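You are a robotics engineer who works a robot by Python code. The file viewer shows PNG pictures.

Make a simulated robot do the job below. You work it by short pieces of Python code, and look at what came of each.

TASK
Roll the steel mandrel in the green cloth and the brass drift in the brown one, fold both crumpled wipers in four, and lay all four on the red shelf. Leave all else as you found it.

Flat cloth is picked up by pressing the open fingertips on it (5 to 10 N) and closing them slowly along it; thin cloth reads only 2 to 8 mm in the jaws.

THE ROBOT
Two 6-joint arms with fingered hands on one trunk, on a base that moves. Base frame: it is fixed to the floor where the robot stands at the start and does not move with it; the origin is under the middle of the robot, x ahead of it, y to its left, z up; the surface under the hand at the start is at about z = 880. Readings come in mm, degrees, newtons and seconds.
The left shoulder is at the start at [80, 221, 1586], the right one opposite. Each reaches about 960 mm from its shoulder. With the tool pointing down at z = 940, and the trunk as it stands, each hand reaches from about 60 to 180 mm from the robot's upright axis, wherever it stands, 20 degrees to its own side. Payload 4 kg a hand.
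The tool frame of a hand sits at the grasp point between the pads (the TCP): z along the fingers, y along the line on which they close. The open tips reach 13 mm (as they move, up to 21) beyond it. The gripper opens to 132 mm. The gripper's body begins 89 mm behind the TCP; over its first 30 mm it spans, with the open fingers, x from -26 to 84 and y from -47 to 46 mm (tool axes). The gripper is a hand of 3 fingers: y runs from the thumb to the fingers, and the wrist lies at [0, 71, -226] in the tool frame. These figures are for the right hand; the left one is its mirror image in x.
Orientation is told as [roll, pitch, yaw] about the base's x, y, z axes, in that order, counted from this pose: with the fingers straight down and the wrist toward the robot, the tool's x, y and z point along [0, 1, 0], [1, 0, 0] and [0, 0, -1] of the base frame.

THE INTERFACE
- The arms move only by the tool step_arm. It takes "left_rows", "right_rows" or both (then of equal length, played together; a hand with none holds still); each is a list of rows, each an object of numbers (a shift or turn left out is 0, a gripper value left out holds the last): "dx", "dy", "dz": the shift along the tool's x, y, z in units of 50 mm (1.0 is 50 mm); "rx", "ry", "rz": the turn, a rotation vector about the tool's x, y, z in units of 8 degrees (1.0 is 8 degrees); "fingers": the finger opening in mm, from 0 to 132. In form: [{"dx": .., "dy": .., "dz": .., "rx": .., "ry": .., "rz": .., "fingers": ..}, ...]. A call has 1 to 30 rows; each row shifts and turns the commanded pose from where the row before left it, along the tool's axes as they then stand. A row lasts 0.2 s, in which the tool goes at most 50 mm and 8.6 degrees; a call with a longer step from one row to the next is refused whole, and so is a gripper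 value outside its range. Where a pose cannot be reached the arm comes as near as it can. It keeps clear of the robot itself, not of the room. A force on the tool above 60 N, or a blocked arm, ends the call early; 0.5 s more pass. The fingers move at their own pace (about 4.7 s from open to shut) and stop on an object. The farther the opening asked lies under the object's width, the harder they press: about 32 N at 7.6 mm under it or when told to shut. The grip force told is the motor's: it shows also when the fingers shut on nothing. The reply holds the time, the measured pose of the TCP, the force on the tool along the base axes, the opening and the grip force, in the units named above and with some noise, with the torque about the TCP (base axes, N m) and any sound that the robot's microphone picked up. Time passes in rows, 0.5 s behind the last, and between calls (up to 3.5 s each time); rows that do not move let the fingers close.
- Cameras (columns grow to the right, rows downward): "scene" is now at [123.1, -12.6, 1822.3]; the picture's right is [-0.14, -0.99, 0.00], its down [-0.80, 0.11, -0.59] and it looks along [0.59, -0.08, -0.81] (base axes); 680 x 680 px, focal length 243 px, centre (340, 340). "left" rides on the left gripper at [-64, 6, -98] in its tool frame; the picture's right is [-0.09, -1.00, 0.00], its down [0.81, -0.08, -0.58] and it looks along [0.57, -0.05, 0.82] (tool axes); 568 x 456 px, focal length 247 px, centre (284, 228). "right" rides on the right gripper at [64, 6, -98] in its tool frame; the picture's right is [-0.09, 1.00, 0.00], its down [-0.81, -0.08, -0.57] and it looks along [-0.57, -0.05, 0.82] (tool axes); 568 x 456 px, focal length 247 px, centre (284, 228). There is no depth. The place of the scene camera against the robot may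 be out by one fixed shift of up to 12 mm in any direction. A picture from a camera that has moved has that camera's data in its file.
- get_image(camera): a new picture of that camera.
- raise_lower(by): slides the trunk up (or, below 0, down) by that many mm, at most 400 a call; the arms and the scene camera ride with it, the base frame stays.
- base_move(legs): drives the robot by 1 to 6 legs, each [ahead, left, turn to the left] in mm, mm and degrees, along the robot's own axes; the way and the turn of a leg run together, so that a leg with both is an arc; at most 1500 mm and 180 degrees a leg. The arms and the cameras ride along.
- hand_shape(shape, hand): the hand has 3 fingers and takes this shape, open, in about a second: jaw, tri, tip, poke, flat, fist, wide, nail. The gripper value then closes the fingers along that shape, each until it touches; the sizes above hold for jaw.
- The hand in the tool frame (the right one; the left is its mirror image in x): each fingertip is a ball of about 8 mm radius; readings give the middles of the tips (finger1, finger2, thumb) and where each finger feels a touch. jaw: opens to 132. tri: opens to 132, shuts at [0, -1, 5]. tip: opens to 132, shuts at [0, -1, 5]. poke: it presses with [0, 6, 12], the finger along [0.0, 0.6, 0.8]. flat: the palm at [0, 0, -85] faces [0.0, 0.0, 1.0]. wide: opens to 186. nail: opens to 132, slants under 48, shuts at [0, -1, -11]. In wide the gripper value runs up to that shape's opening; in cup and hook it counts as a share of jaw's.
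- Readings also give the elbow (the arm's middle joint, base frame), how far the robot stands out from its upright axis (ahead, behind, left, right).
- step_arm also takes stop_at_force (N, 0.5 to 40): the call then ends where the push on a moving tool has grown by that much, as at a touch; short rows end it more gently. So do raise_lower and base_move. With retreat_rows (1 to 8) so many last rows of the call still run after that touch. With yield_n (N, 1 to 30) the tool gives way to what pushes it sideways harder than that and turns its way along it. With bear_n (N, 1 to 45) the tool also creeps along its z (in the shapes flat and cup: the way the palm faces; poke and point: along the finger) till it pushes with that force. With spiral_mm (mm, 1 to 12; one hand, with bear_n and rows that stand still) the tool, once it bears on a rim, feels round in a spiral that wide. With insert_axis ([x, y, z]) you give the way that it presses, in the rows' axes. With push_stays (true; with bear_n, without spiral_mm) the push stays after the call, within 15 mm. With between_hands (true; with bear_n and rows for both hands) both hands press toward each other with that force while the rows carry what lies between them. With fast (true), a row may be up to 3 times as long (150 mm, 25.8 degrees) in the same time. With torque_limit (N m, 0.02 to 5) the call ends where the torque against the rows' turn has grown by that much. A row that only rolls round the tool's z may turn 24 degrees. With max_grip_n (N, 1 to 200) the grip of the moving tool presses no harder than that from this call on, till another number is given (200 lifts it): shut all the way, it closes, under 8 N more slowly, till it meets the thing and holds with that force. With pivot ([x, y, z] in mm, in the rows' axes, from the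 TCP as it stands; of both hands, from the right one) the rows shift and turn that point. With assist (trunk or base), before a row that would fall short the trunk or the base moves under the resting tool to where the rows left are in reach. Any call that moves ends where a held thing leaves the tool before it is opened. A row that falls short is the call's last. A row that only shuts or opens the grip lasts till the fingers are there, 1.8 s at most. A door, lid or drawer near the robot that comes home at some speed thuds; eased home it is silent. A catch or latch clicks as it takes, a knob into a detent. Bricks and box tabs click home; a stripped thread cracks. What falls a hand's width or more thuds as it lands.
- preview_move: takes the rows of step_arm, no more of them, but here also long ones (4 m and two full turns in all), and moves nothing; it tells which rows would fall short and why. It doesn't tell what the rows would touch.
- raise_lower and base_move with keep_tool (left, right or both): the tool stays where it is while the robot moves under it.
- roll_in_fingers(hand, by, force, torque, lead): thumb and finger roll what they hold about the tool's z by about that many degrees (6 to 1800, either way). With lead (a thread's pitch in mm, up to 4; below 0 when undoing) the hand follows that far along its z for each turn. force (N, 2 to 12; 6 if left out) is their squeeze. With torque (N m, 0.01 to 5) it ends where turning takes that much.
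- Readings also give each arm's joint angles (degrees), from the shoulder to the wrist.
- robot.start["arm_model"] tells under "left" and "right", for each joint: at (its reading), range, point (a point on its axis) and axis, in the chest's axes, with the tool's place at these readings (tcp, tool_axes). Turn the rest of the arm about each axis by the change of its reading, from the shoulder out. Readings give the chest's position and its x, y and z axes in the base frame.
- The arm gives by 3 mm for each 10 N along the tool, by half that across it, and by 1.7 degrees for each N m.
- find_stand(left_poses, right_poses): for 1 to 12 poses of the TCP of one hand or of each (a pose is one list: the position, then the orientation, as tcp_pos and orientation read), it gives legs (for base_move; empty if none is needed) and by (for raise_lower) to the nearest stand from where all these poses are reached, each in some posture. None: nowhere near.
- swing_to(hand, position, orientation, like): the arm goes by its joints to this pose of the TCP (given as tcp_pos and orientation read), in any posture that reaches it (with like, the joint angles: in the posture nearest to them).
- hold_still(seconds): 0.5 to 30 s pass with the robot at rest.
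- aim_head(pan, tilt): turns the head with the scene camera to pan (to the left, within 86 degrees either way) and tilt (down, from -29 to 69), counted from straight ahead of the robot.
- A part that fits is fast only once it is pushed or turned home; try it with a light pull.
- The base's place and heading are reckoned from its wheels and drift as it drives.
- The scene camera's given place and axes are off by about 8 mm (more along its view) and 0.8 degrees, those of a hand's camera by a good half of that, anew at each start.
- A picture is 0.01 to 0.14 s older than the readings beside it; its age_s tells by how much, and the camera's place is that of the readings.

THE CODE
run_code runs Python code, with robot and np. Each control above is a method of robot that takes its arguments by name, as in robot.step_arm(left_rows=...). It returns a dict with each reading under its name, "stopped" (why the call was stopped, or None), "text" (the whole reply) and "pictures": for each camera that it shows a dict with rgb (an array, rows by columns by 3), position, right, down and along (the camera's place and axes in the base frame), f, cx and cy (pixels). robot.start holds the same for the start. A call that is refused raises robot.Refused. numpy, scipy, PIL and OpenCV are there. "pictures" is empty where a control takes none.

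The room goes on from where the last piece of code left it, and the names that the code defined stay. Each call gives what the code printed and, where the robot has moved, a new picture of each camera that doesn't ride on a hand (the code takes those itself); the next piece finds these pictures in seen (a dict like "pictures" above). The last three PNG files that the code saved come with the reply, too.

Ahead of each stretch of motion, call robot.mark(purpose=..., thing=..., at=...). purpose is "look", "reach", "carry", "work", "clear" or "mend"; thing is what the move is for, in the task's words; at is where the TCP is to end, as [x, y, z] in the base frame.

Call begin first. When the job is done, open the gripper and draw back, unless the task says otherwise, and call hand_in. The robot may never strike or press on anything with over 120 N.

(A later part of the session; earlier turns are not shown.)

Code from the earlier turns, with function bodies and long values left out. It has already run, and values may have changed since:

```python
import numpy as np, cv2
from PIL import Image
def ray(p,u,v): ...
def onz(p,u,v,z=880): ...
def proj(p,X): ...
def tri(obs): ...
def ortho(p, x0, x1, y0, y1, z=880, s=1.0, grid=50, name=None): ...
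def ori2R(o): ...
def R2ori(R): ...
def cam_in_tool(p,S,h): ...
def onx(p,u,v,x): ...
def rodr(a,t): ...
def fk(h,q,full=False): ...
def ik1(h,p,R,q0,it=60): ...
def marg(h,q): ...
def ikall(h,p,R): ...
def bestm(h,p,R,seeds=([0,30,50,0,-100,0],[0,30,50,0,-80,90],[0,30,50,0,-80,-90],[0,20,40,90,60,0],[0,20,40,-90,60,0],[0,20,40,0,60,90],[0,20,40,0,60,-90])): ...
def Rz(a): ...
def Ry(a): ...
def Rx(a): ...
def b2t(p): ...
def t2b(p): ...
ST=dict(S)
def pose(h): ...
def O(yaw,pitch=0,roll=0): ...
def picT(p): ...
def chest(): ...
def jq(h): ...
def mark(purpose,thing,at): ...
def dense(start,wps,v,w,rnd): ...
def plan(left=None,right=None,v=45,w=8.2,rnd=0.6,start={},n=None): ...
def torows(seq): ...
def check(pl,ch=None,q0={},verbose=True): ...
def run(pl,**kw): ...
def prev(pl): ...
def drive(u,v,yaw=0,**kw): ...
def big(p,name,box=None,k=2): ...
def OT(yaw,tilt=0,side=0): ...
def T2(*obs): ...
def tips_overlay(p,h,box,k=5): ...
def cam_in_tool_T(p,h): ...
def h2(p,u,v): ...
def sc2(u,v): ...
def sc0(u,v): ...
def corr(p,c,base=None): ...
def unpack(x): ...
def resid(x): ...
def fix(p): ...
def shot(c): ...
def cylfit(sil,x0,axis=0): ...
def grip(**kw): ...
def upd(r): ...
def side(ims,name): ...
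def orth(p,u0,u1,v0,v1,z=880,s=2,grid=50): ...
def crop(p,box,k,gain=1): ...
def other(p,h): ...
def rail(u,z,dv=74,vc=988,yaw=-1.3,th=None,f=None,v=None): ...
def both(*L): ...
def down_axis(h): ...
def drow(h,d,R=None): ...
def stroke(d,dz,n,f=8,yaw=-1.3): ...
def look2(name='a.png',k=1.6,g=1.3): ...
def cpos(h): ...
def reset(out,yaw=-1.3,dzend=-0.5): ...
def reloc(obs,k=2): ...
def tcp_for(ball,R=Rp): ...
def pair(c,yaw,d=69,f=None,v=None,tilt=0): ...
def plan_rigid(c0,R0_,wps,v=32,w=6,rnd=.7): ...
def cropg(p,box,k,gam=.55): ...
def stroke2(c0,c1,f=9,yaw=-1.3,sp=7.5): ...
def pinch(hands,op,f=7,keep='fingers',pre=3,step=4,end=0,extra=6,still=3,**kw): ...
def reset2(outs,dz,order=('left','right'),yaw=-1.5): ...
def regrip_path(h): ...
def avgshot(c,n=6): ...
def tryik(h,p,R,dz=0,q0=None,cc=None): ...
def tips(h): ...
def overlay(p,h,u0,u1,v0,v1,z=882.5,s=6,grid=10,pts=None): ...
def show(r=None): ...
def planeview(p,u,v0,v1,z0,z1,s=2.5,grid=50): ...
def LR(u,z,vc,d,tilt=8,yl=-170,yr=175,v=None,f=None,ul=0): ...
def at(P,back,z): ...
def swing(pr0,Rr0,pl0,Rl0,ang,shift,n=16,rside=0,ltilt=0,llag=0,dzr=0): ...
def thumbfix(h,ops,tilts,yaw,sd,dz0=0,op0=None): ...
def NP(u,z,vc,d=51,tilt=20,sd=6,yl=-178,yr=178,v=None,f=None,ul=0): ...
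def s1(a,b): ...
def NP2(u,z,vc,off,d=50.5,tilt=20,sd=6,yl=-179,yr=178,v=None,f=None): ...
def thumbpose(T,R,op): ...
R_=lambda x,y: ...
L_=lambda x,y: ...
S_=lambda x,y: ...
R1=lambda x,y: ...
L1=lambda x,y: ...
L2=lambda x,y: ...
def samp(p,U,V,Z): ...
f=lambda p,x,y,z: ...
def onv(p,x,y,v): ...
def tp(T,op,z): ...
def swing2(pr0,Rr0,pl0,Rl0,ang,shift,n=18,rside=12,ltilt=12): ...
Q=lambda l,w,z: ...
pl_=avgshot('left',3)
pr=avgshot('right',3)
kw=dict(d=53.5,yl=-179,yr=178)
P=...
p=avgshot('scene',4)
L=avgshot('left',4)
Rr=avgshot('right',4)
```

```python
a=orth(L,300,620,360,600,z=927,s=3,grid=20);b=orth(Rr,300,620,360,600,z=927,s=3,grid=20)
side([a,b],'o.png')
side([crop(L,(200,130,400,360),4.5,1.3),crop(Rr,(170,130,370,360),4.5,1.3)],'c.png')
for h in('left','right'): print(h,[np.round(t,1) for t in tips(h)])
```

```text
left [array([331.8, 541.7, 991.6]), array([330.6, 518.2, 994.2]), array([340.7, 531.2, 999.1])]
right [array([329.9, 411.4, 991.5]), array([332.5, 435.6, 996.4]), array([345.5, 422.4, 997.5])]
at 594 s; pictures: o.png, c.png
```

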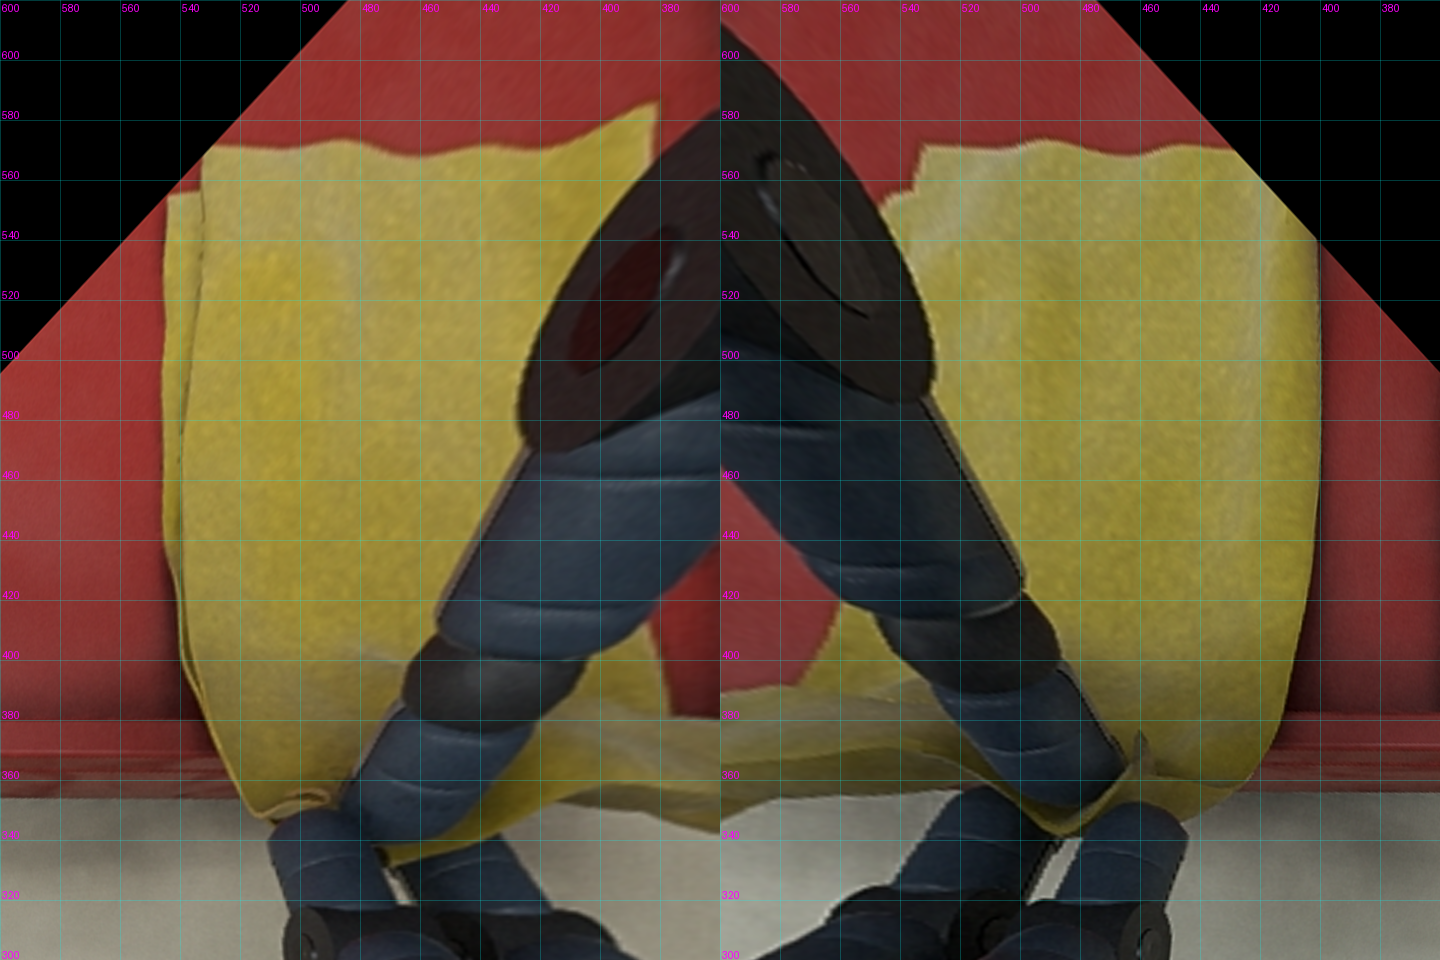

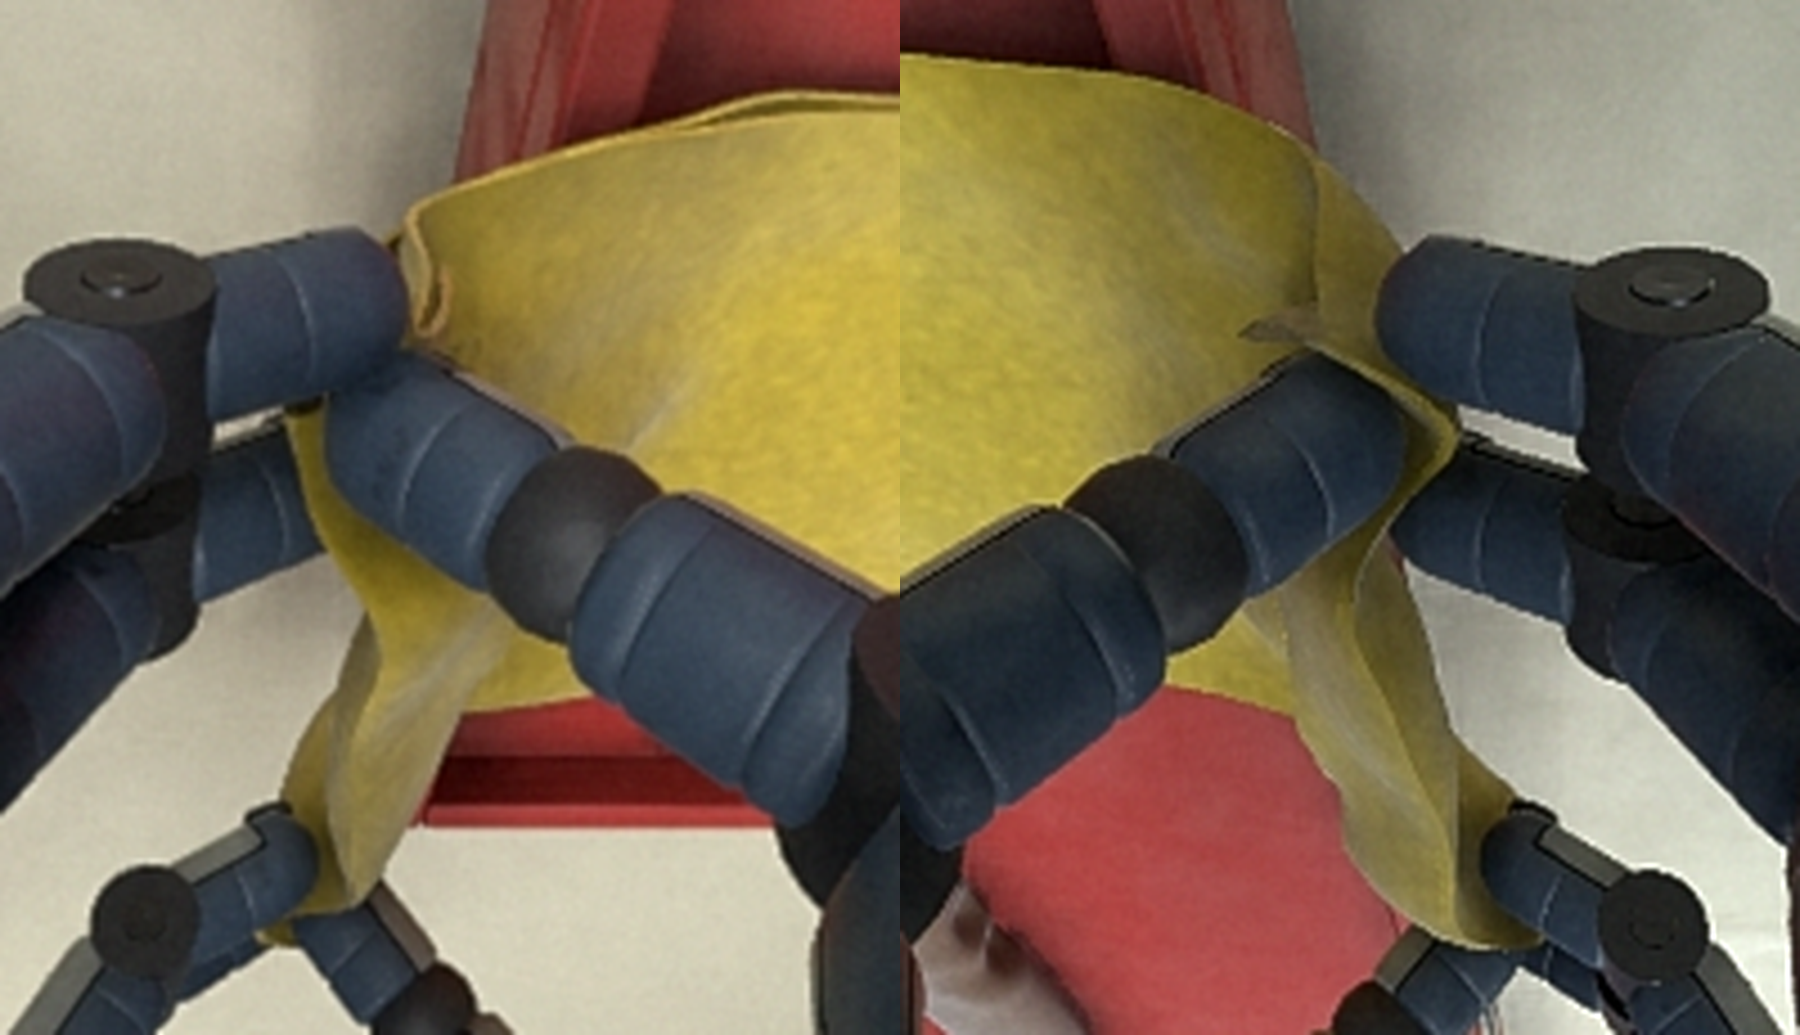

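```python
kw=dict(d=53.5,yl=-179,yr=178.5)
P=plan(**both(NP(372,1018,476,tilt=5,sd=7,**kw),NP(425,1026,476,tilt=5,sd=6.5,**kw),NP(488,1006,476,tilt=4,sd=6,**kw),NP(528,976,476,tilt=3,sd=5.5,v=14,**kw),NP(536,966,476,tilt=3,sd=5.5,v=8,**kw)),v=20)
print(len(P['left']));print(prev(P))
mark('work','yellow wiper',P['left'][-1][0])
run(P)
p=avgshot('scene',4)
L=avgshot('left',4);Rr=avgshot('right',4)
side([Image.fromarray(L['rgb']).resize((965,775)),Image.fromarray(Rr['rgb']).resize((965,775))],'h.png')
side([overlay(L,'left',400,620,370,590,z=929,s=4,grid=20),overlay(Rr,'right',400,620,370,590,z=929,s=4,grid=20)],'o.png')
for h in('left','right'): print(h,[np.round(t,1) for t in tips(h)])
```

```text
18
every row is in reach
left fingertips at the last pose, as now bent (base frame): [[1066.0, 68.0, 961.0], [1063.0, 44.0, 962.0], [1074.0, 56.0, 968.0]]
right fingertips at the last pose, as now bent (base frame): [[1052.0, -61.0, 962.0], [1057.0, -37.0, 965.0], [1068.0, -51.0, 967.0]]
None
t 598.2 stopped: None
left [536.7 529.  965.5] [   5.6    3.  -178.9] open 8.8 grip 32.7 F [-0.6, -1.1, 1.8] q [ -16   19   68  -11  -45 -156]
right [535.9 422.9 966.1] [ -5.5   3.1 178.3] open 11.4 grip 31.9 F [-0.2, 0.0, -0.1] q [ -18   20   67  -13  -46 -152]
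chest [-105.4  467.4 1580.9] -0.0
left [array([529.7, 540.4, 961. ]), array([528.3, 516.9, 962.9]), array([538.8, 529.7, 967.9])]
right [array([526.7, 411.4, 961.6]), array([529.1, 435.8, 965.6]), array([542.3, 422.8, 966.9])]
at 598 s; pictures: scene, h.png, o.png
```

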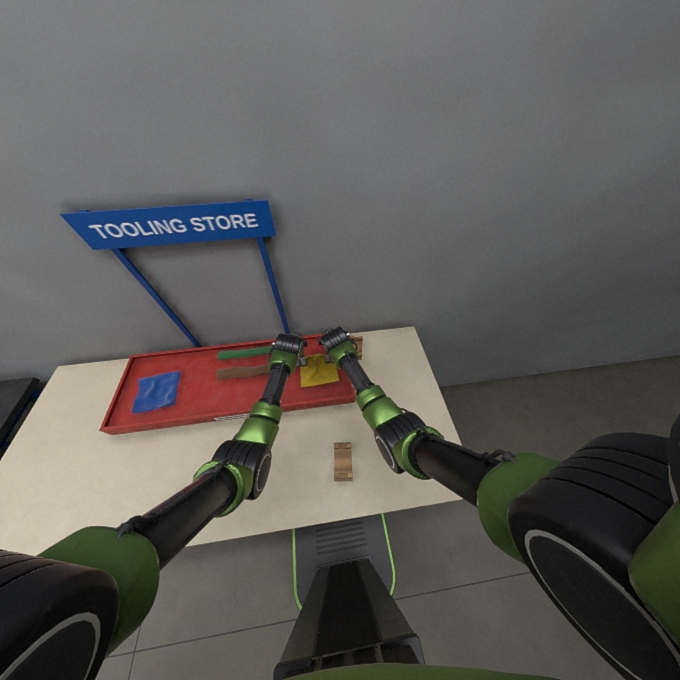

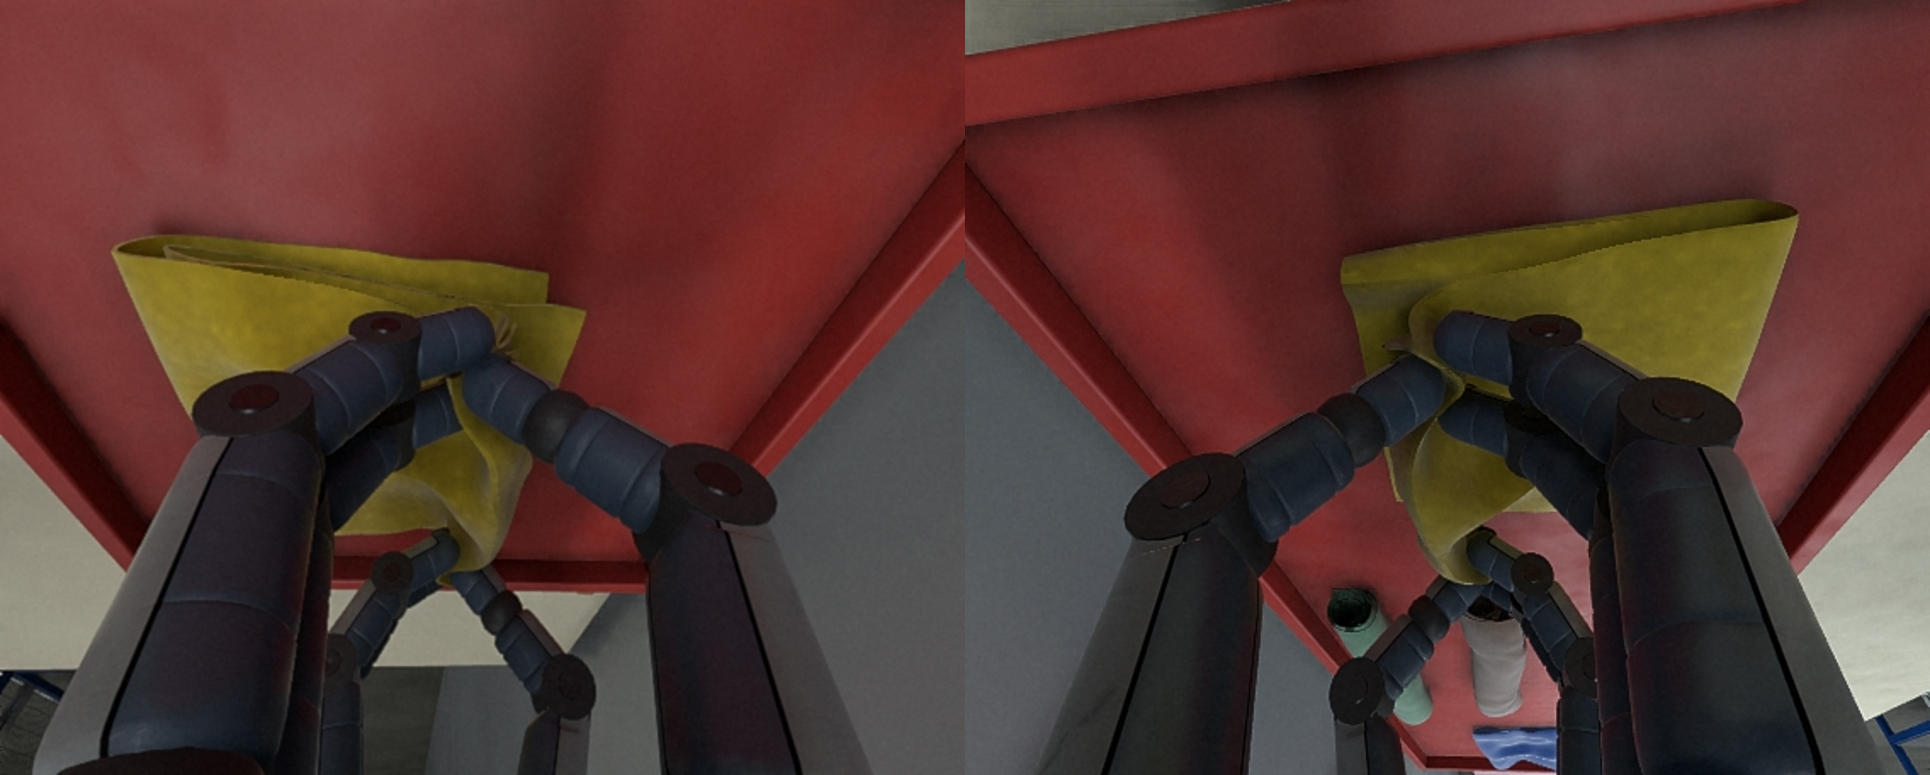

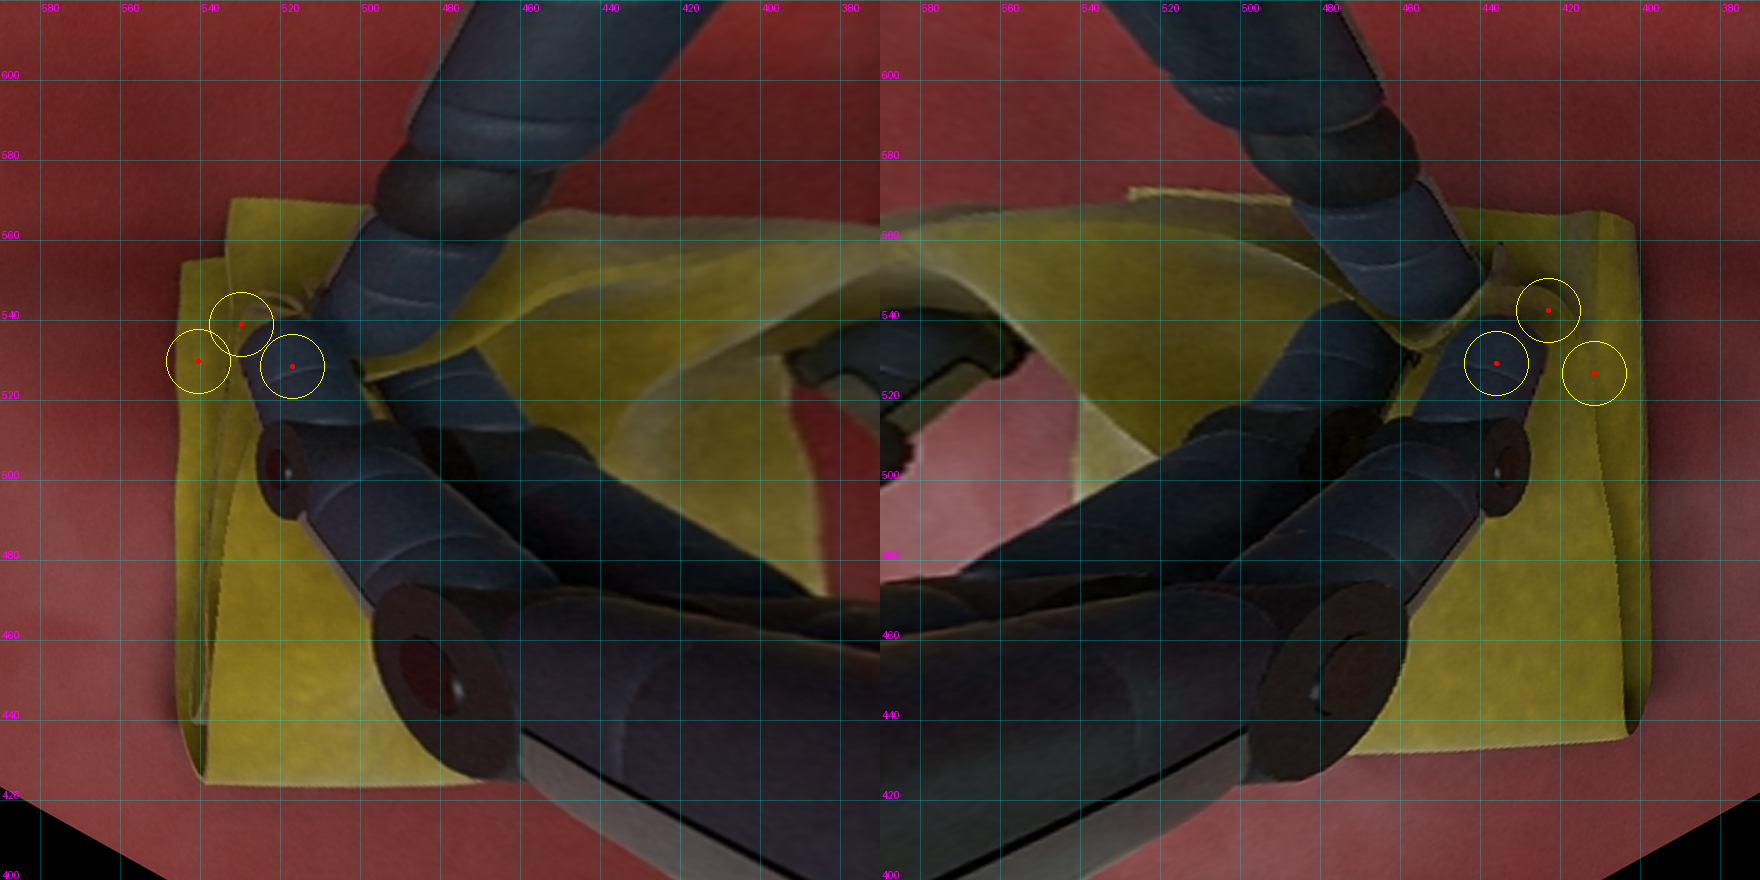

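```python
side([crop(L,(210,150,380,360),5.5,1.6),crop(Rr,(190,150,360,360),5.5,1.6)],'c.png')
orth(p,380,640,360,600,z=935,s=5,grid=20).save('o.png')
print(L['position'],Rr['position'])
```

```text
[ 521.1  600.6 1053. ] [ 521.9  353.6 1050.1]
at 598 s; pictures: c.png, o.png
```

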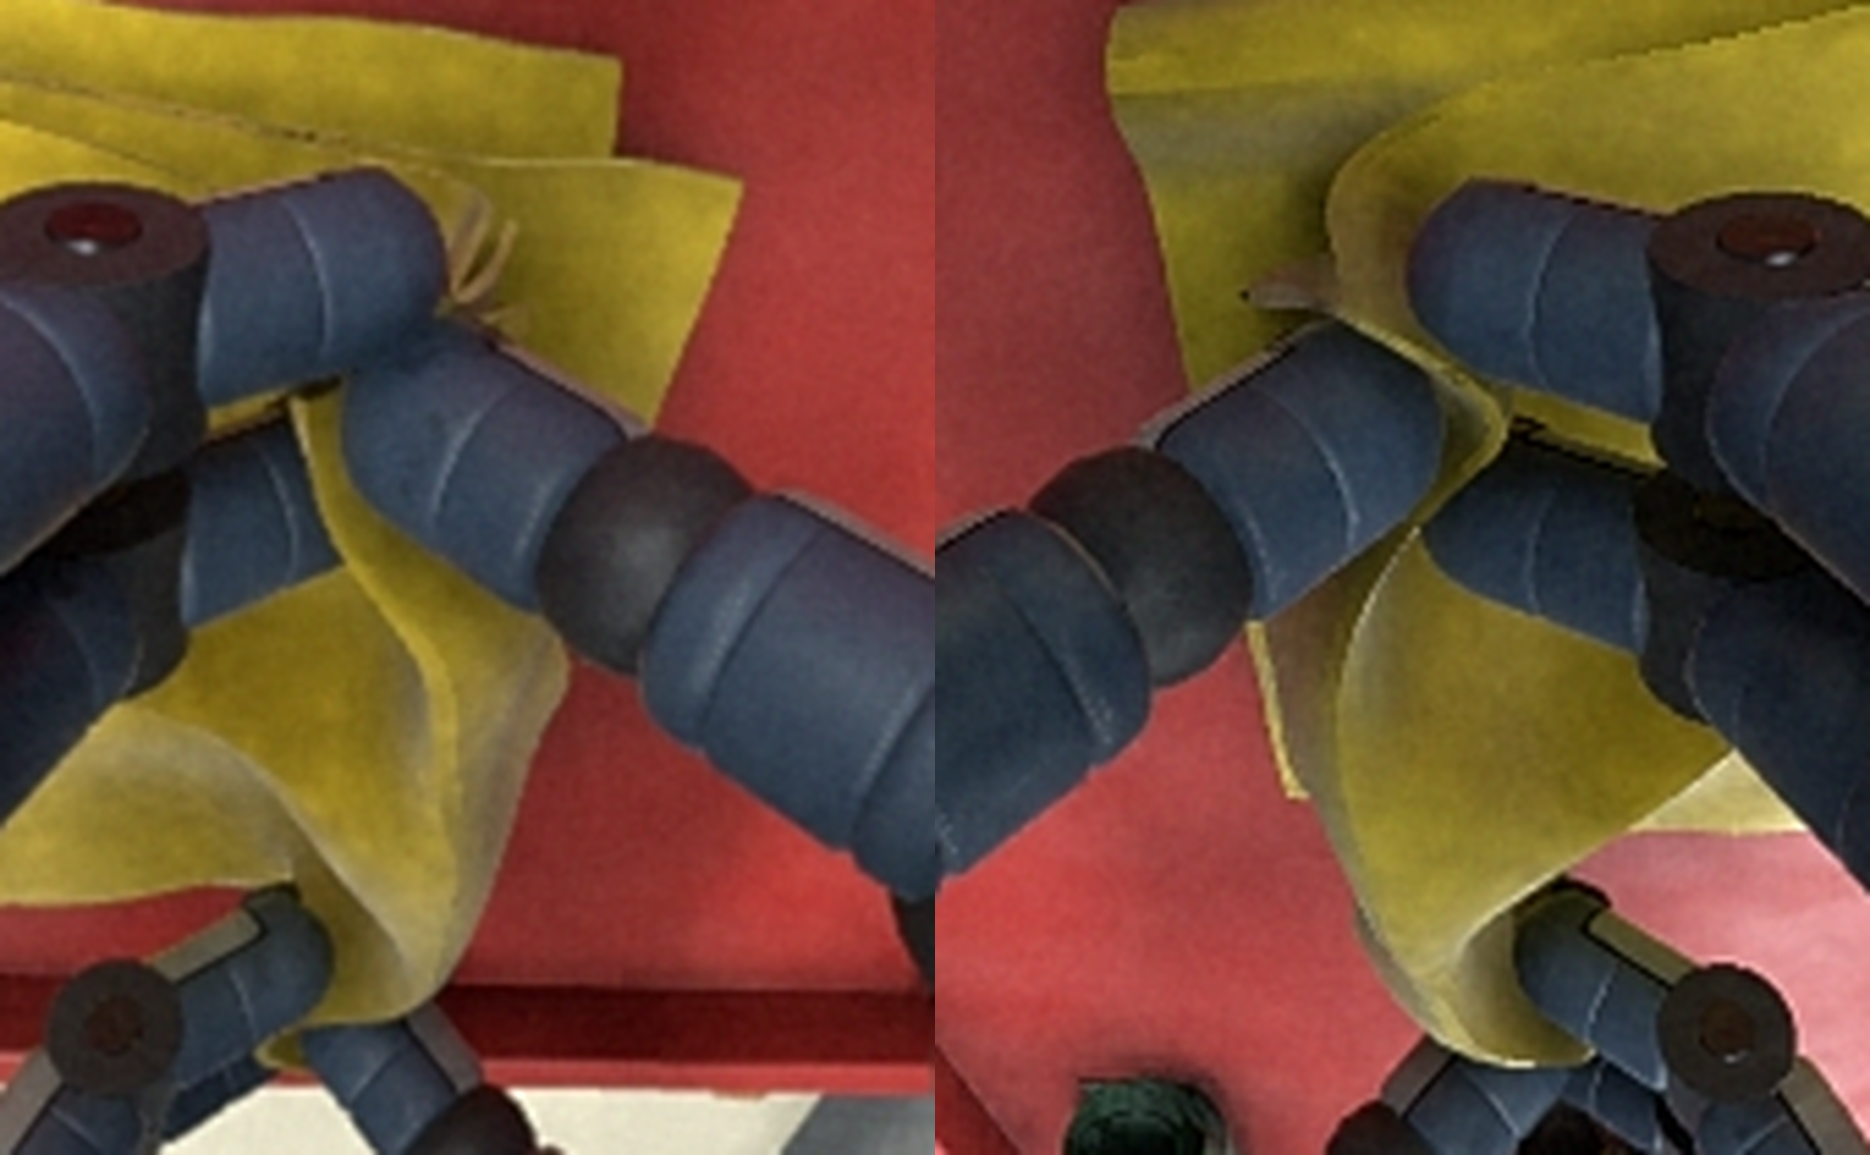

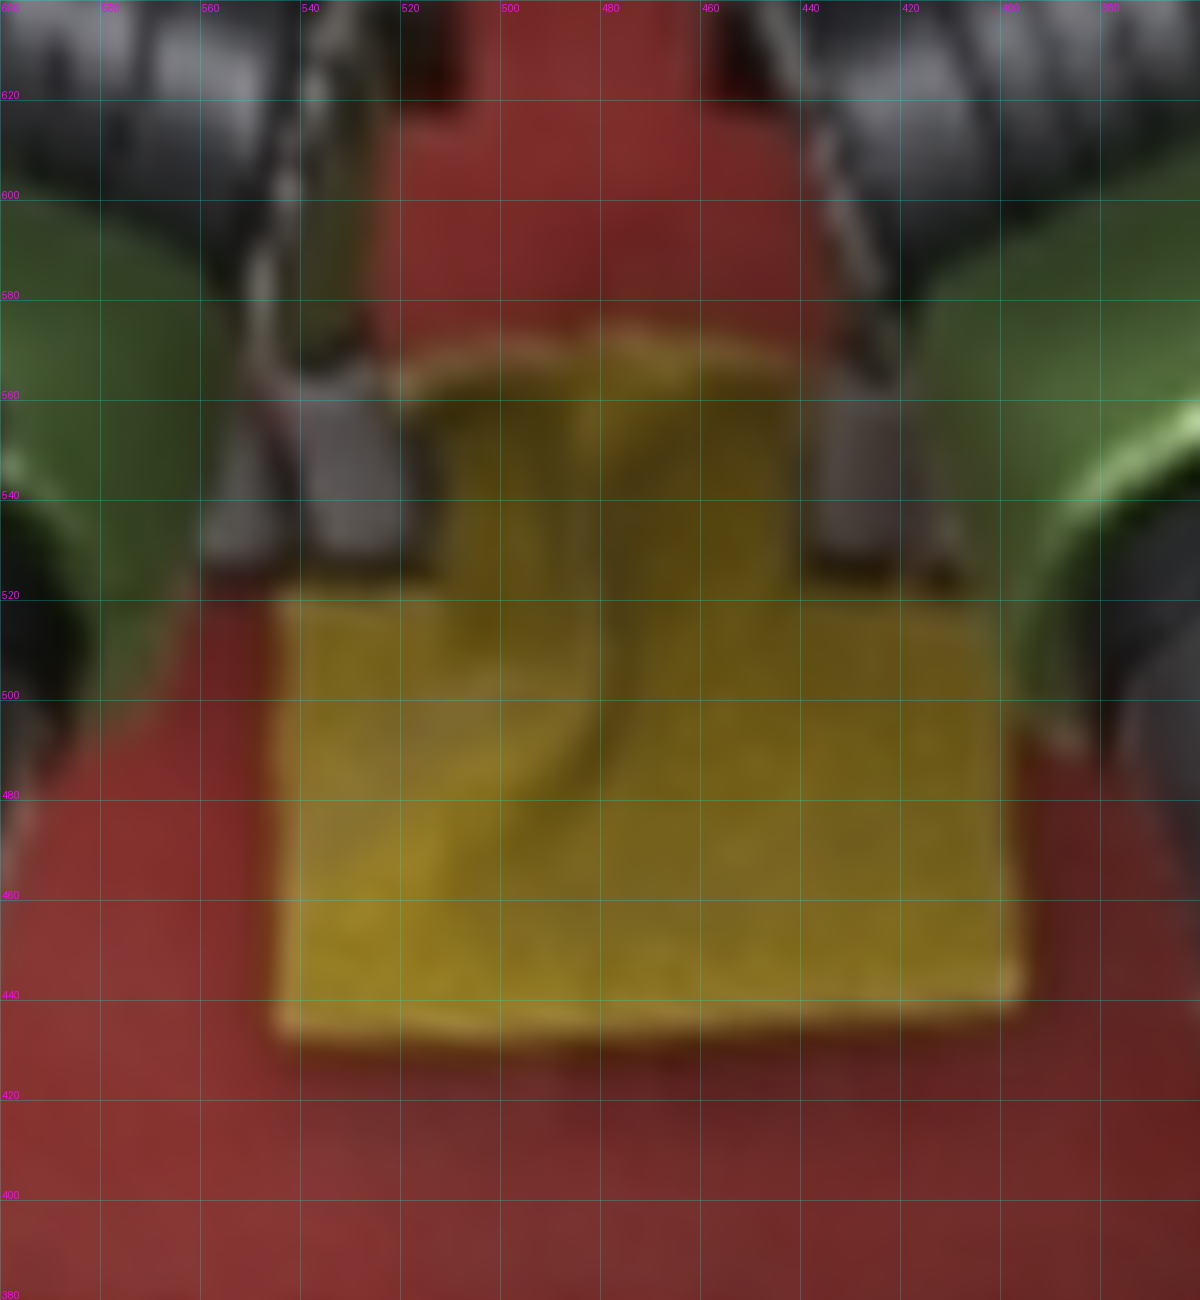

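```python
kw=dict(yl=-179,yr=178.5,tilt=3,sd=5)
P=plan(**both(NP(535,955,476,d=55.5,ul=1,**kw),NP(528,948,476,d=56,ul=2.5,**kw),NP(519,945.5,476,d=56,ul=3.5,**kw)),v=6)
mark('work','yellow wiper',P['left'][-1][0])
run(P)
p=avgshot('scene',4)
L=avgshot('left',4);Rr=avgshot('right',4)
side([crop(L,(190,120,390,360),4.8,1.6),crop(Rr,(180,120,380,360),4.8,1.6)],'c.png')
side([overlay(L,'left',400,620,370,590,z=931,s=4,grid=20),overlay(Rr,'right',400,620,370,590,z=931,s=4,grid=20)],'o.png')
for h in('left','right'): print(h,[np.round(t,1) for t in tips(h)])
```

```text
t 600.2 stopped: None
left [522.3 531.2 946.1] [   4.9    2.7 -179. ] open 8.8 grip 32.3 F [0.6, -3.7, 2.8] q [ -16   18   68  -12  -43 -155]
right [516.  421.  946.1] [ -5.    3.  178.3] open 11.3 grip 31.7 F [0.9, 2.8, 0.9] q [ -19   17   68  -15  -44 -151]
chest [-105.9  467.5 1580.9] -0.0
left [array([515.3, 542.7, 941.8]), array([514. , 519.1, 943.4]), array([524.4, 531.8, 948.5])]
right [array([506.8, 409.4, 941.7]), array([509.2, 433.8, 945.5]), array([522.4, 420.8, 946.8])]
at 600 s; pictures: scene, c.png, o.png
```

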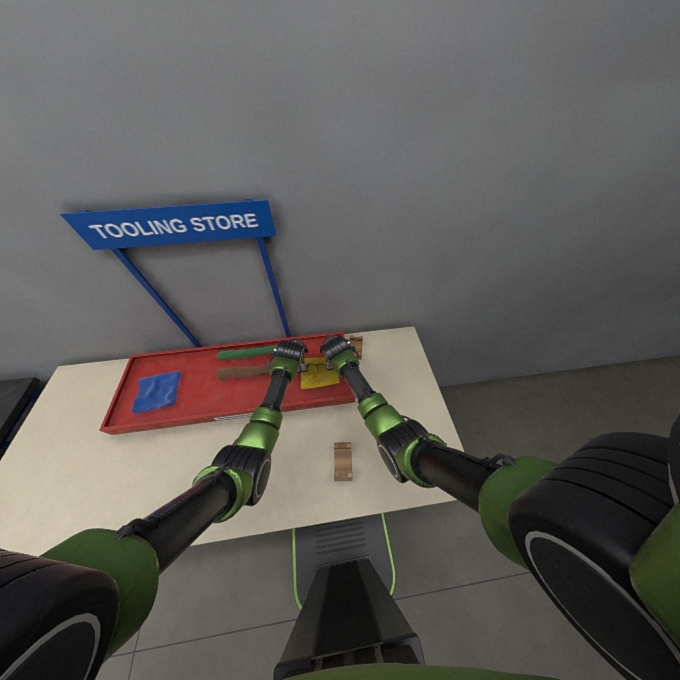

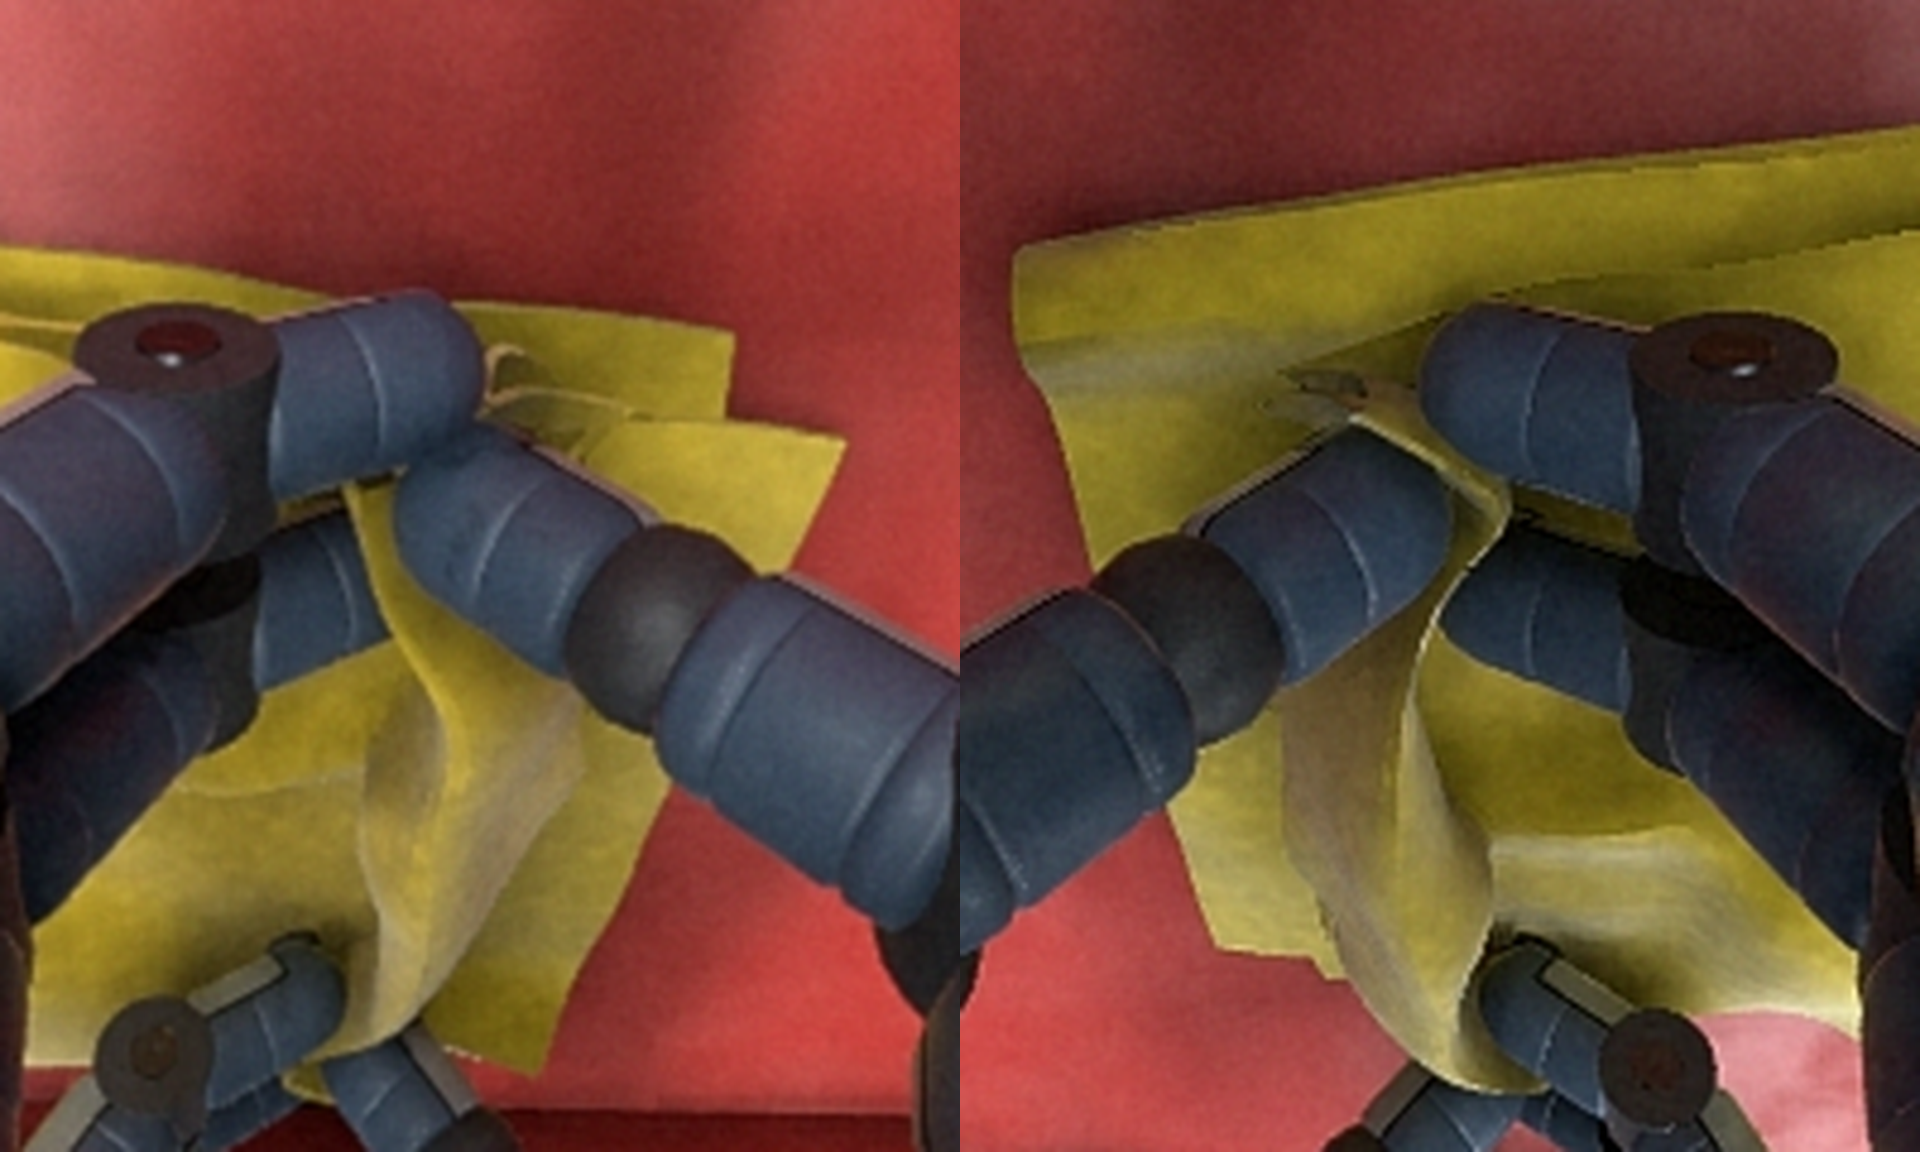

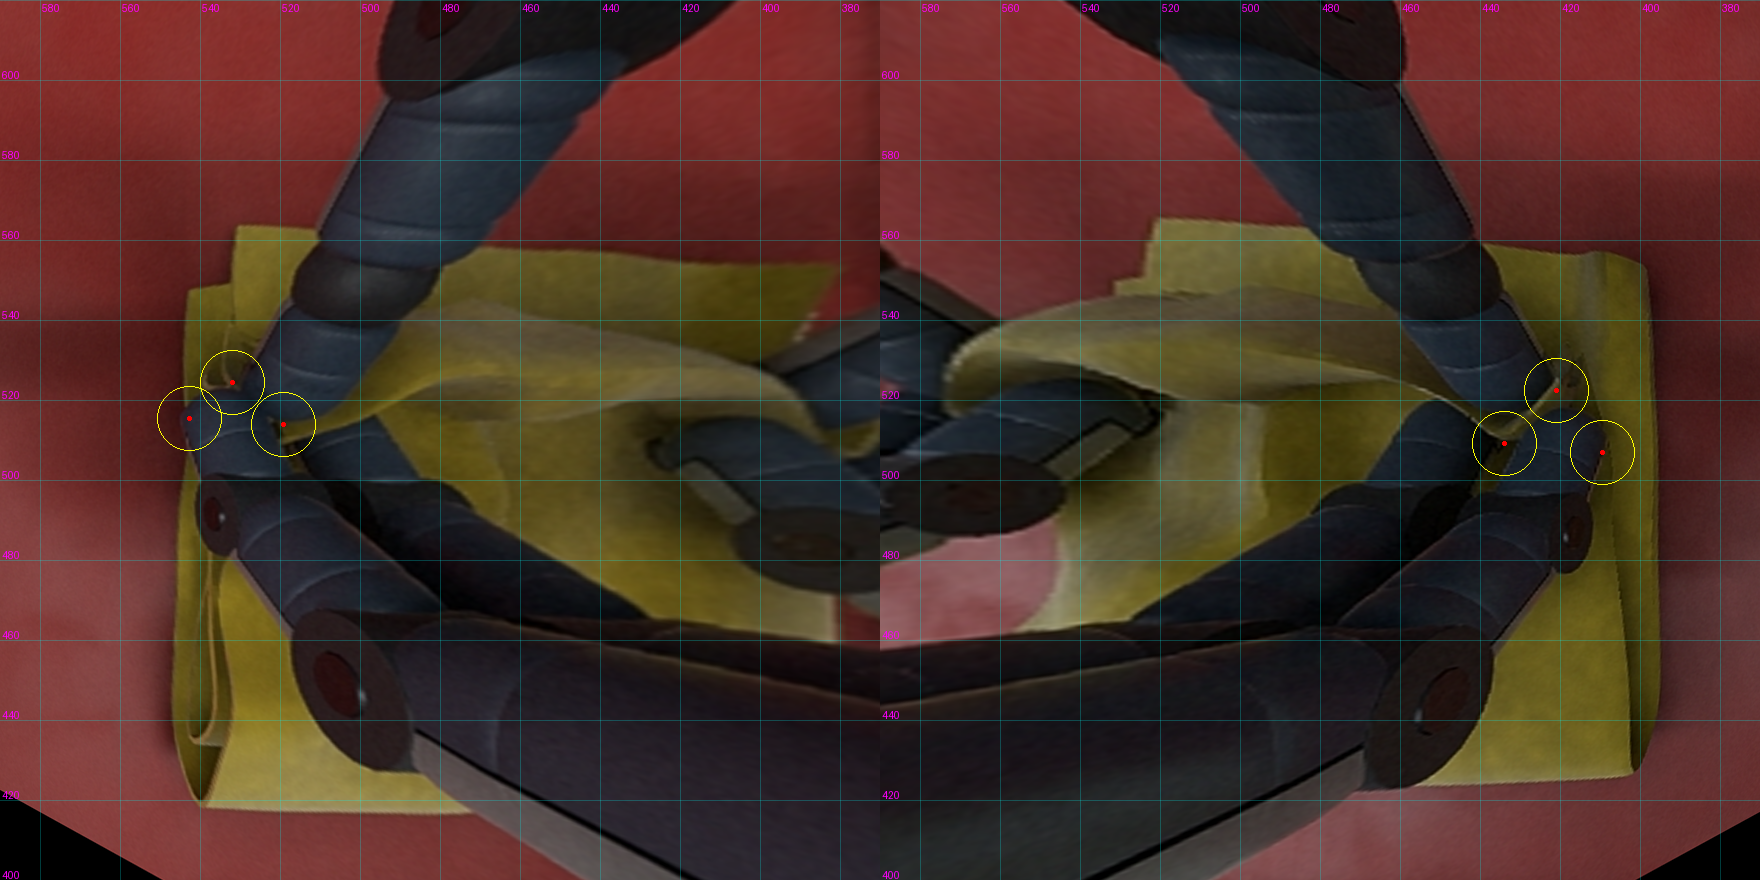

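```python
def fingfix(h,ops,tilts,yaw,sd,dzs,dus=None):
    p,R=pose(h);tp_=tips(h);T=(tp_[0]+tp_[1])/2;seq=[(p,R,None)]
    for i,(o,t,dz) in enumerate(zip(ops,tilts,dzs)):
        Rn=OT(yaw,t,sd);seq.append((T+[dus[i] if dus else 0,0,dz]-Rn@np.array([0,(o/2+7.8),4.5]),Rn,float(o)))
    return {h:seq}
ops=[12,15,18,21,24,24]
P={**fingfix('left',ops,[3,3,2,2,1,1],-179,-5,[-.5,-1,-1.5,-1.5,-1.5,-1.5],[-2,-2,-2,-2,-2,-2]),**fingfix('right',ops,[3,3,2,2,1,1],178.5,5,[-1,-2,-2.5,-2.5,-2.5,-2.5],[-2]*6)}
for h in P: print([np.round(s[0],1).tolist() for s in P[h]])
mark('clear','yellow wiper',P['left'][-1][0])
run(P)
L=avgshot('left',4);Rr=avgshot('right',4)
side([crop(L,(170,120,410,360),4,1.6),crop(Rr,(160,120,400,360),4,1.6)],'c.png')
side([overlay(L,'left',400,620,370,590,z=931,s=4,grid=20),overlay(Rr,'right',400,620,370,590,z=931,s=4,grid=20)],'o.png')
for h in('left','right'): print(h,[np.round(t,1) for t in tips(h)],ST.get(h+'_touch'))
```

```text
[[522.3, 531.2, 946.1], [526.2, 531.6, 947.3], [527.7, 531.6, 946.8], [529.3, 531.6, 946.1], [530.8, 531.7, 946.2], [532.4, 531.7, 945.9], [532.4, 531.7, 945.9]]
[[516.0, 421.0, 946.1], [519.5, 420.8, 947.8], [521.0, 420.8, 946.8], [522.6, 420.8, 946.1], [524.1, 420.7, 946.2], [525.7, 420.7, 945.9], [525.7, 420.7, 945.9]]
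t 601.7 stopped: None
left [532.6 532.3 944.8] [   5.1    0.9 -178.5] open 23.5 grip 0.2 F [-0.4, -0.7, 1.6] q [ -16   20   64  -11  -44 -156]
right [525.  419.6 945.8] [ -5.2   0.6 178.3] open 22.8 grip 0.1 F [-0.3, 0.1, 0.8] q [ -18   20   64  -13  -45 -153]
chest [-105.1  467.4 1580.8] -0.0
left [array([511.9, 543.2, 938.2]), array([512.7, 519.9, 940.1]), array([554.8, 532.6, 940.9])] None
right [array([504.9, 408.6, 939.4]), array([505.4, 432.8, 941.4]), array([546.1, 419.7, 940.8])] None
at 602 s; pictures: scene, c.png, o.png
```

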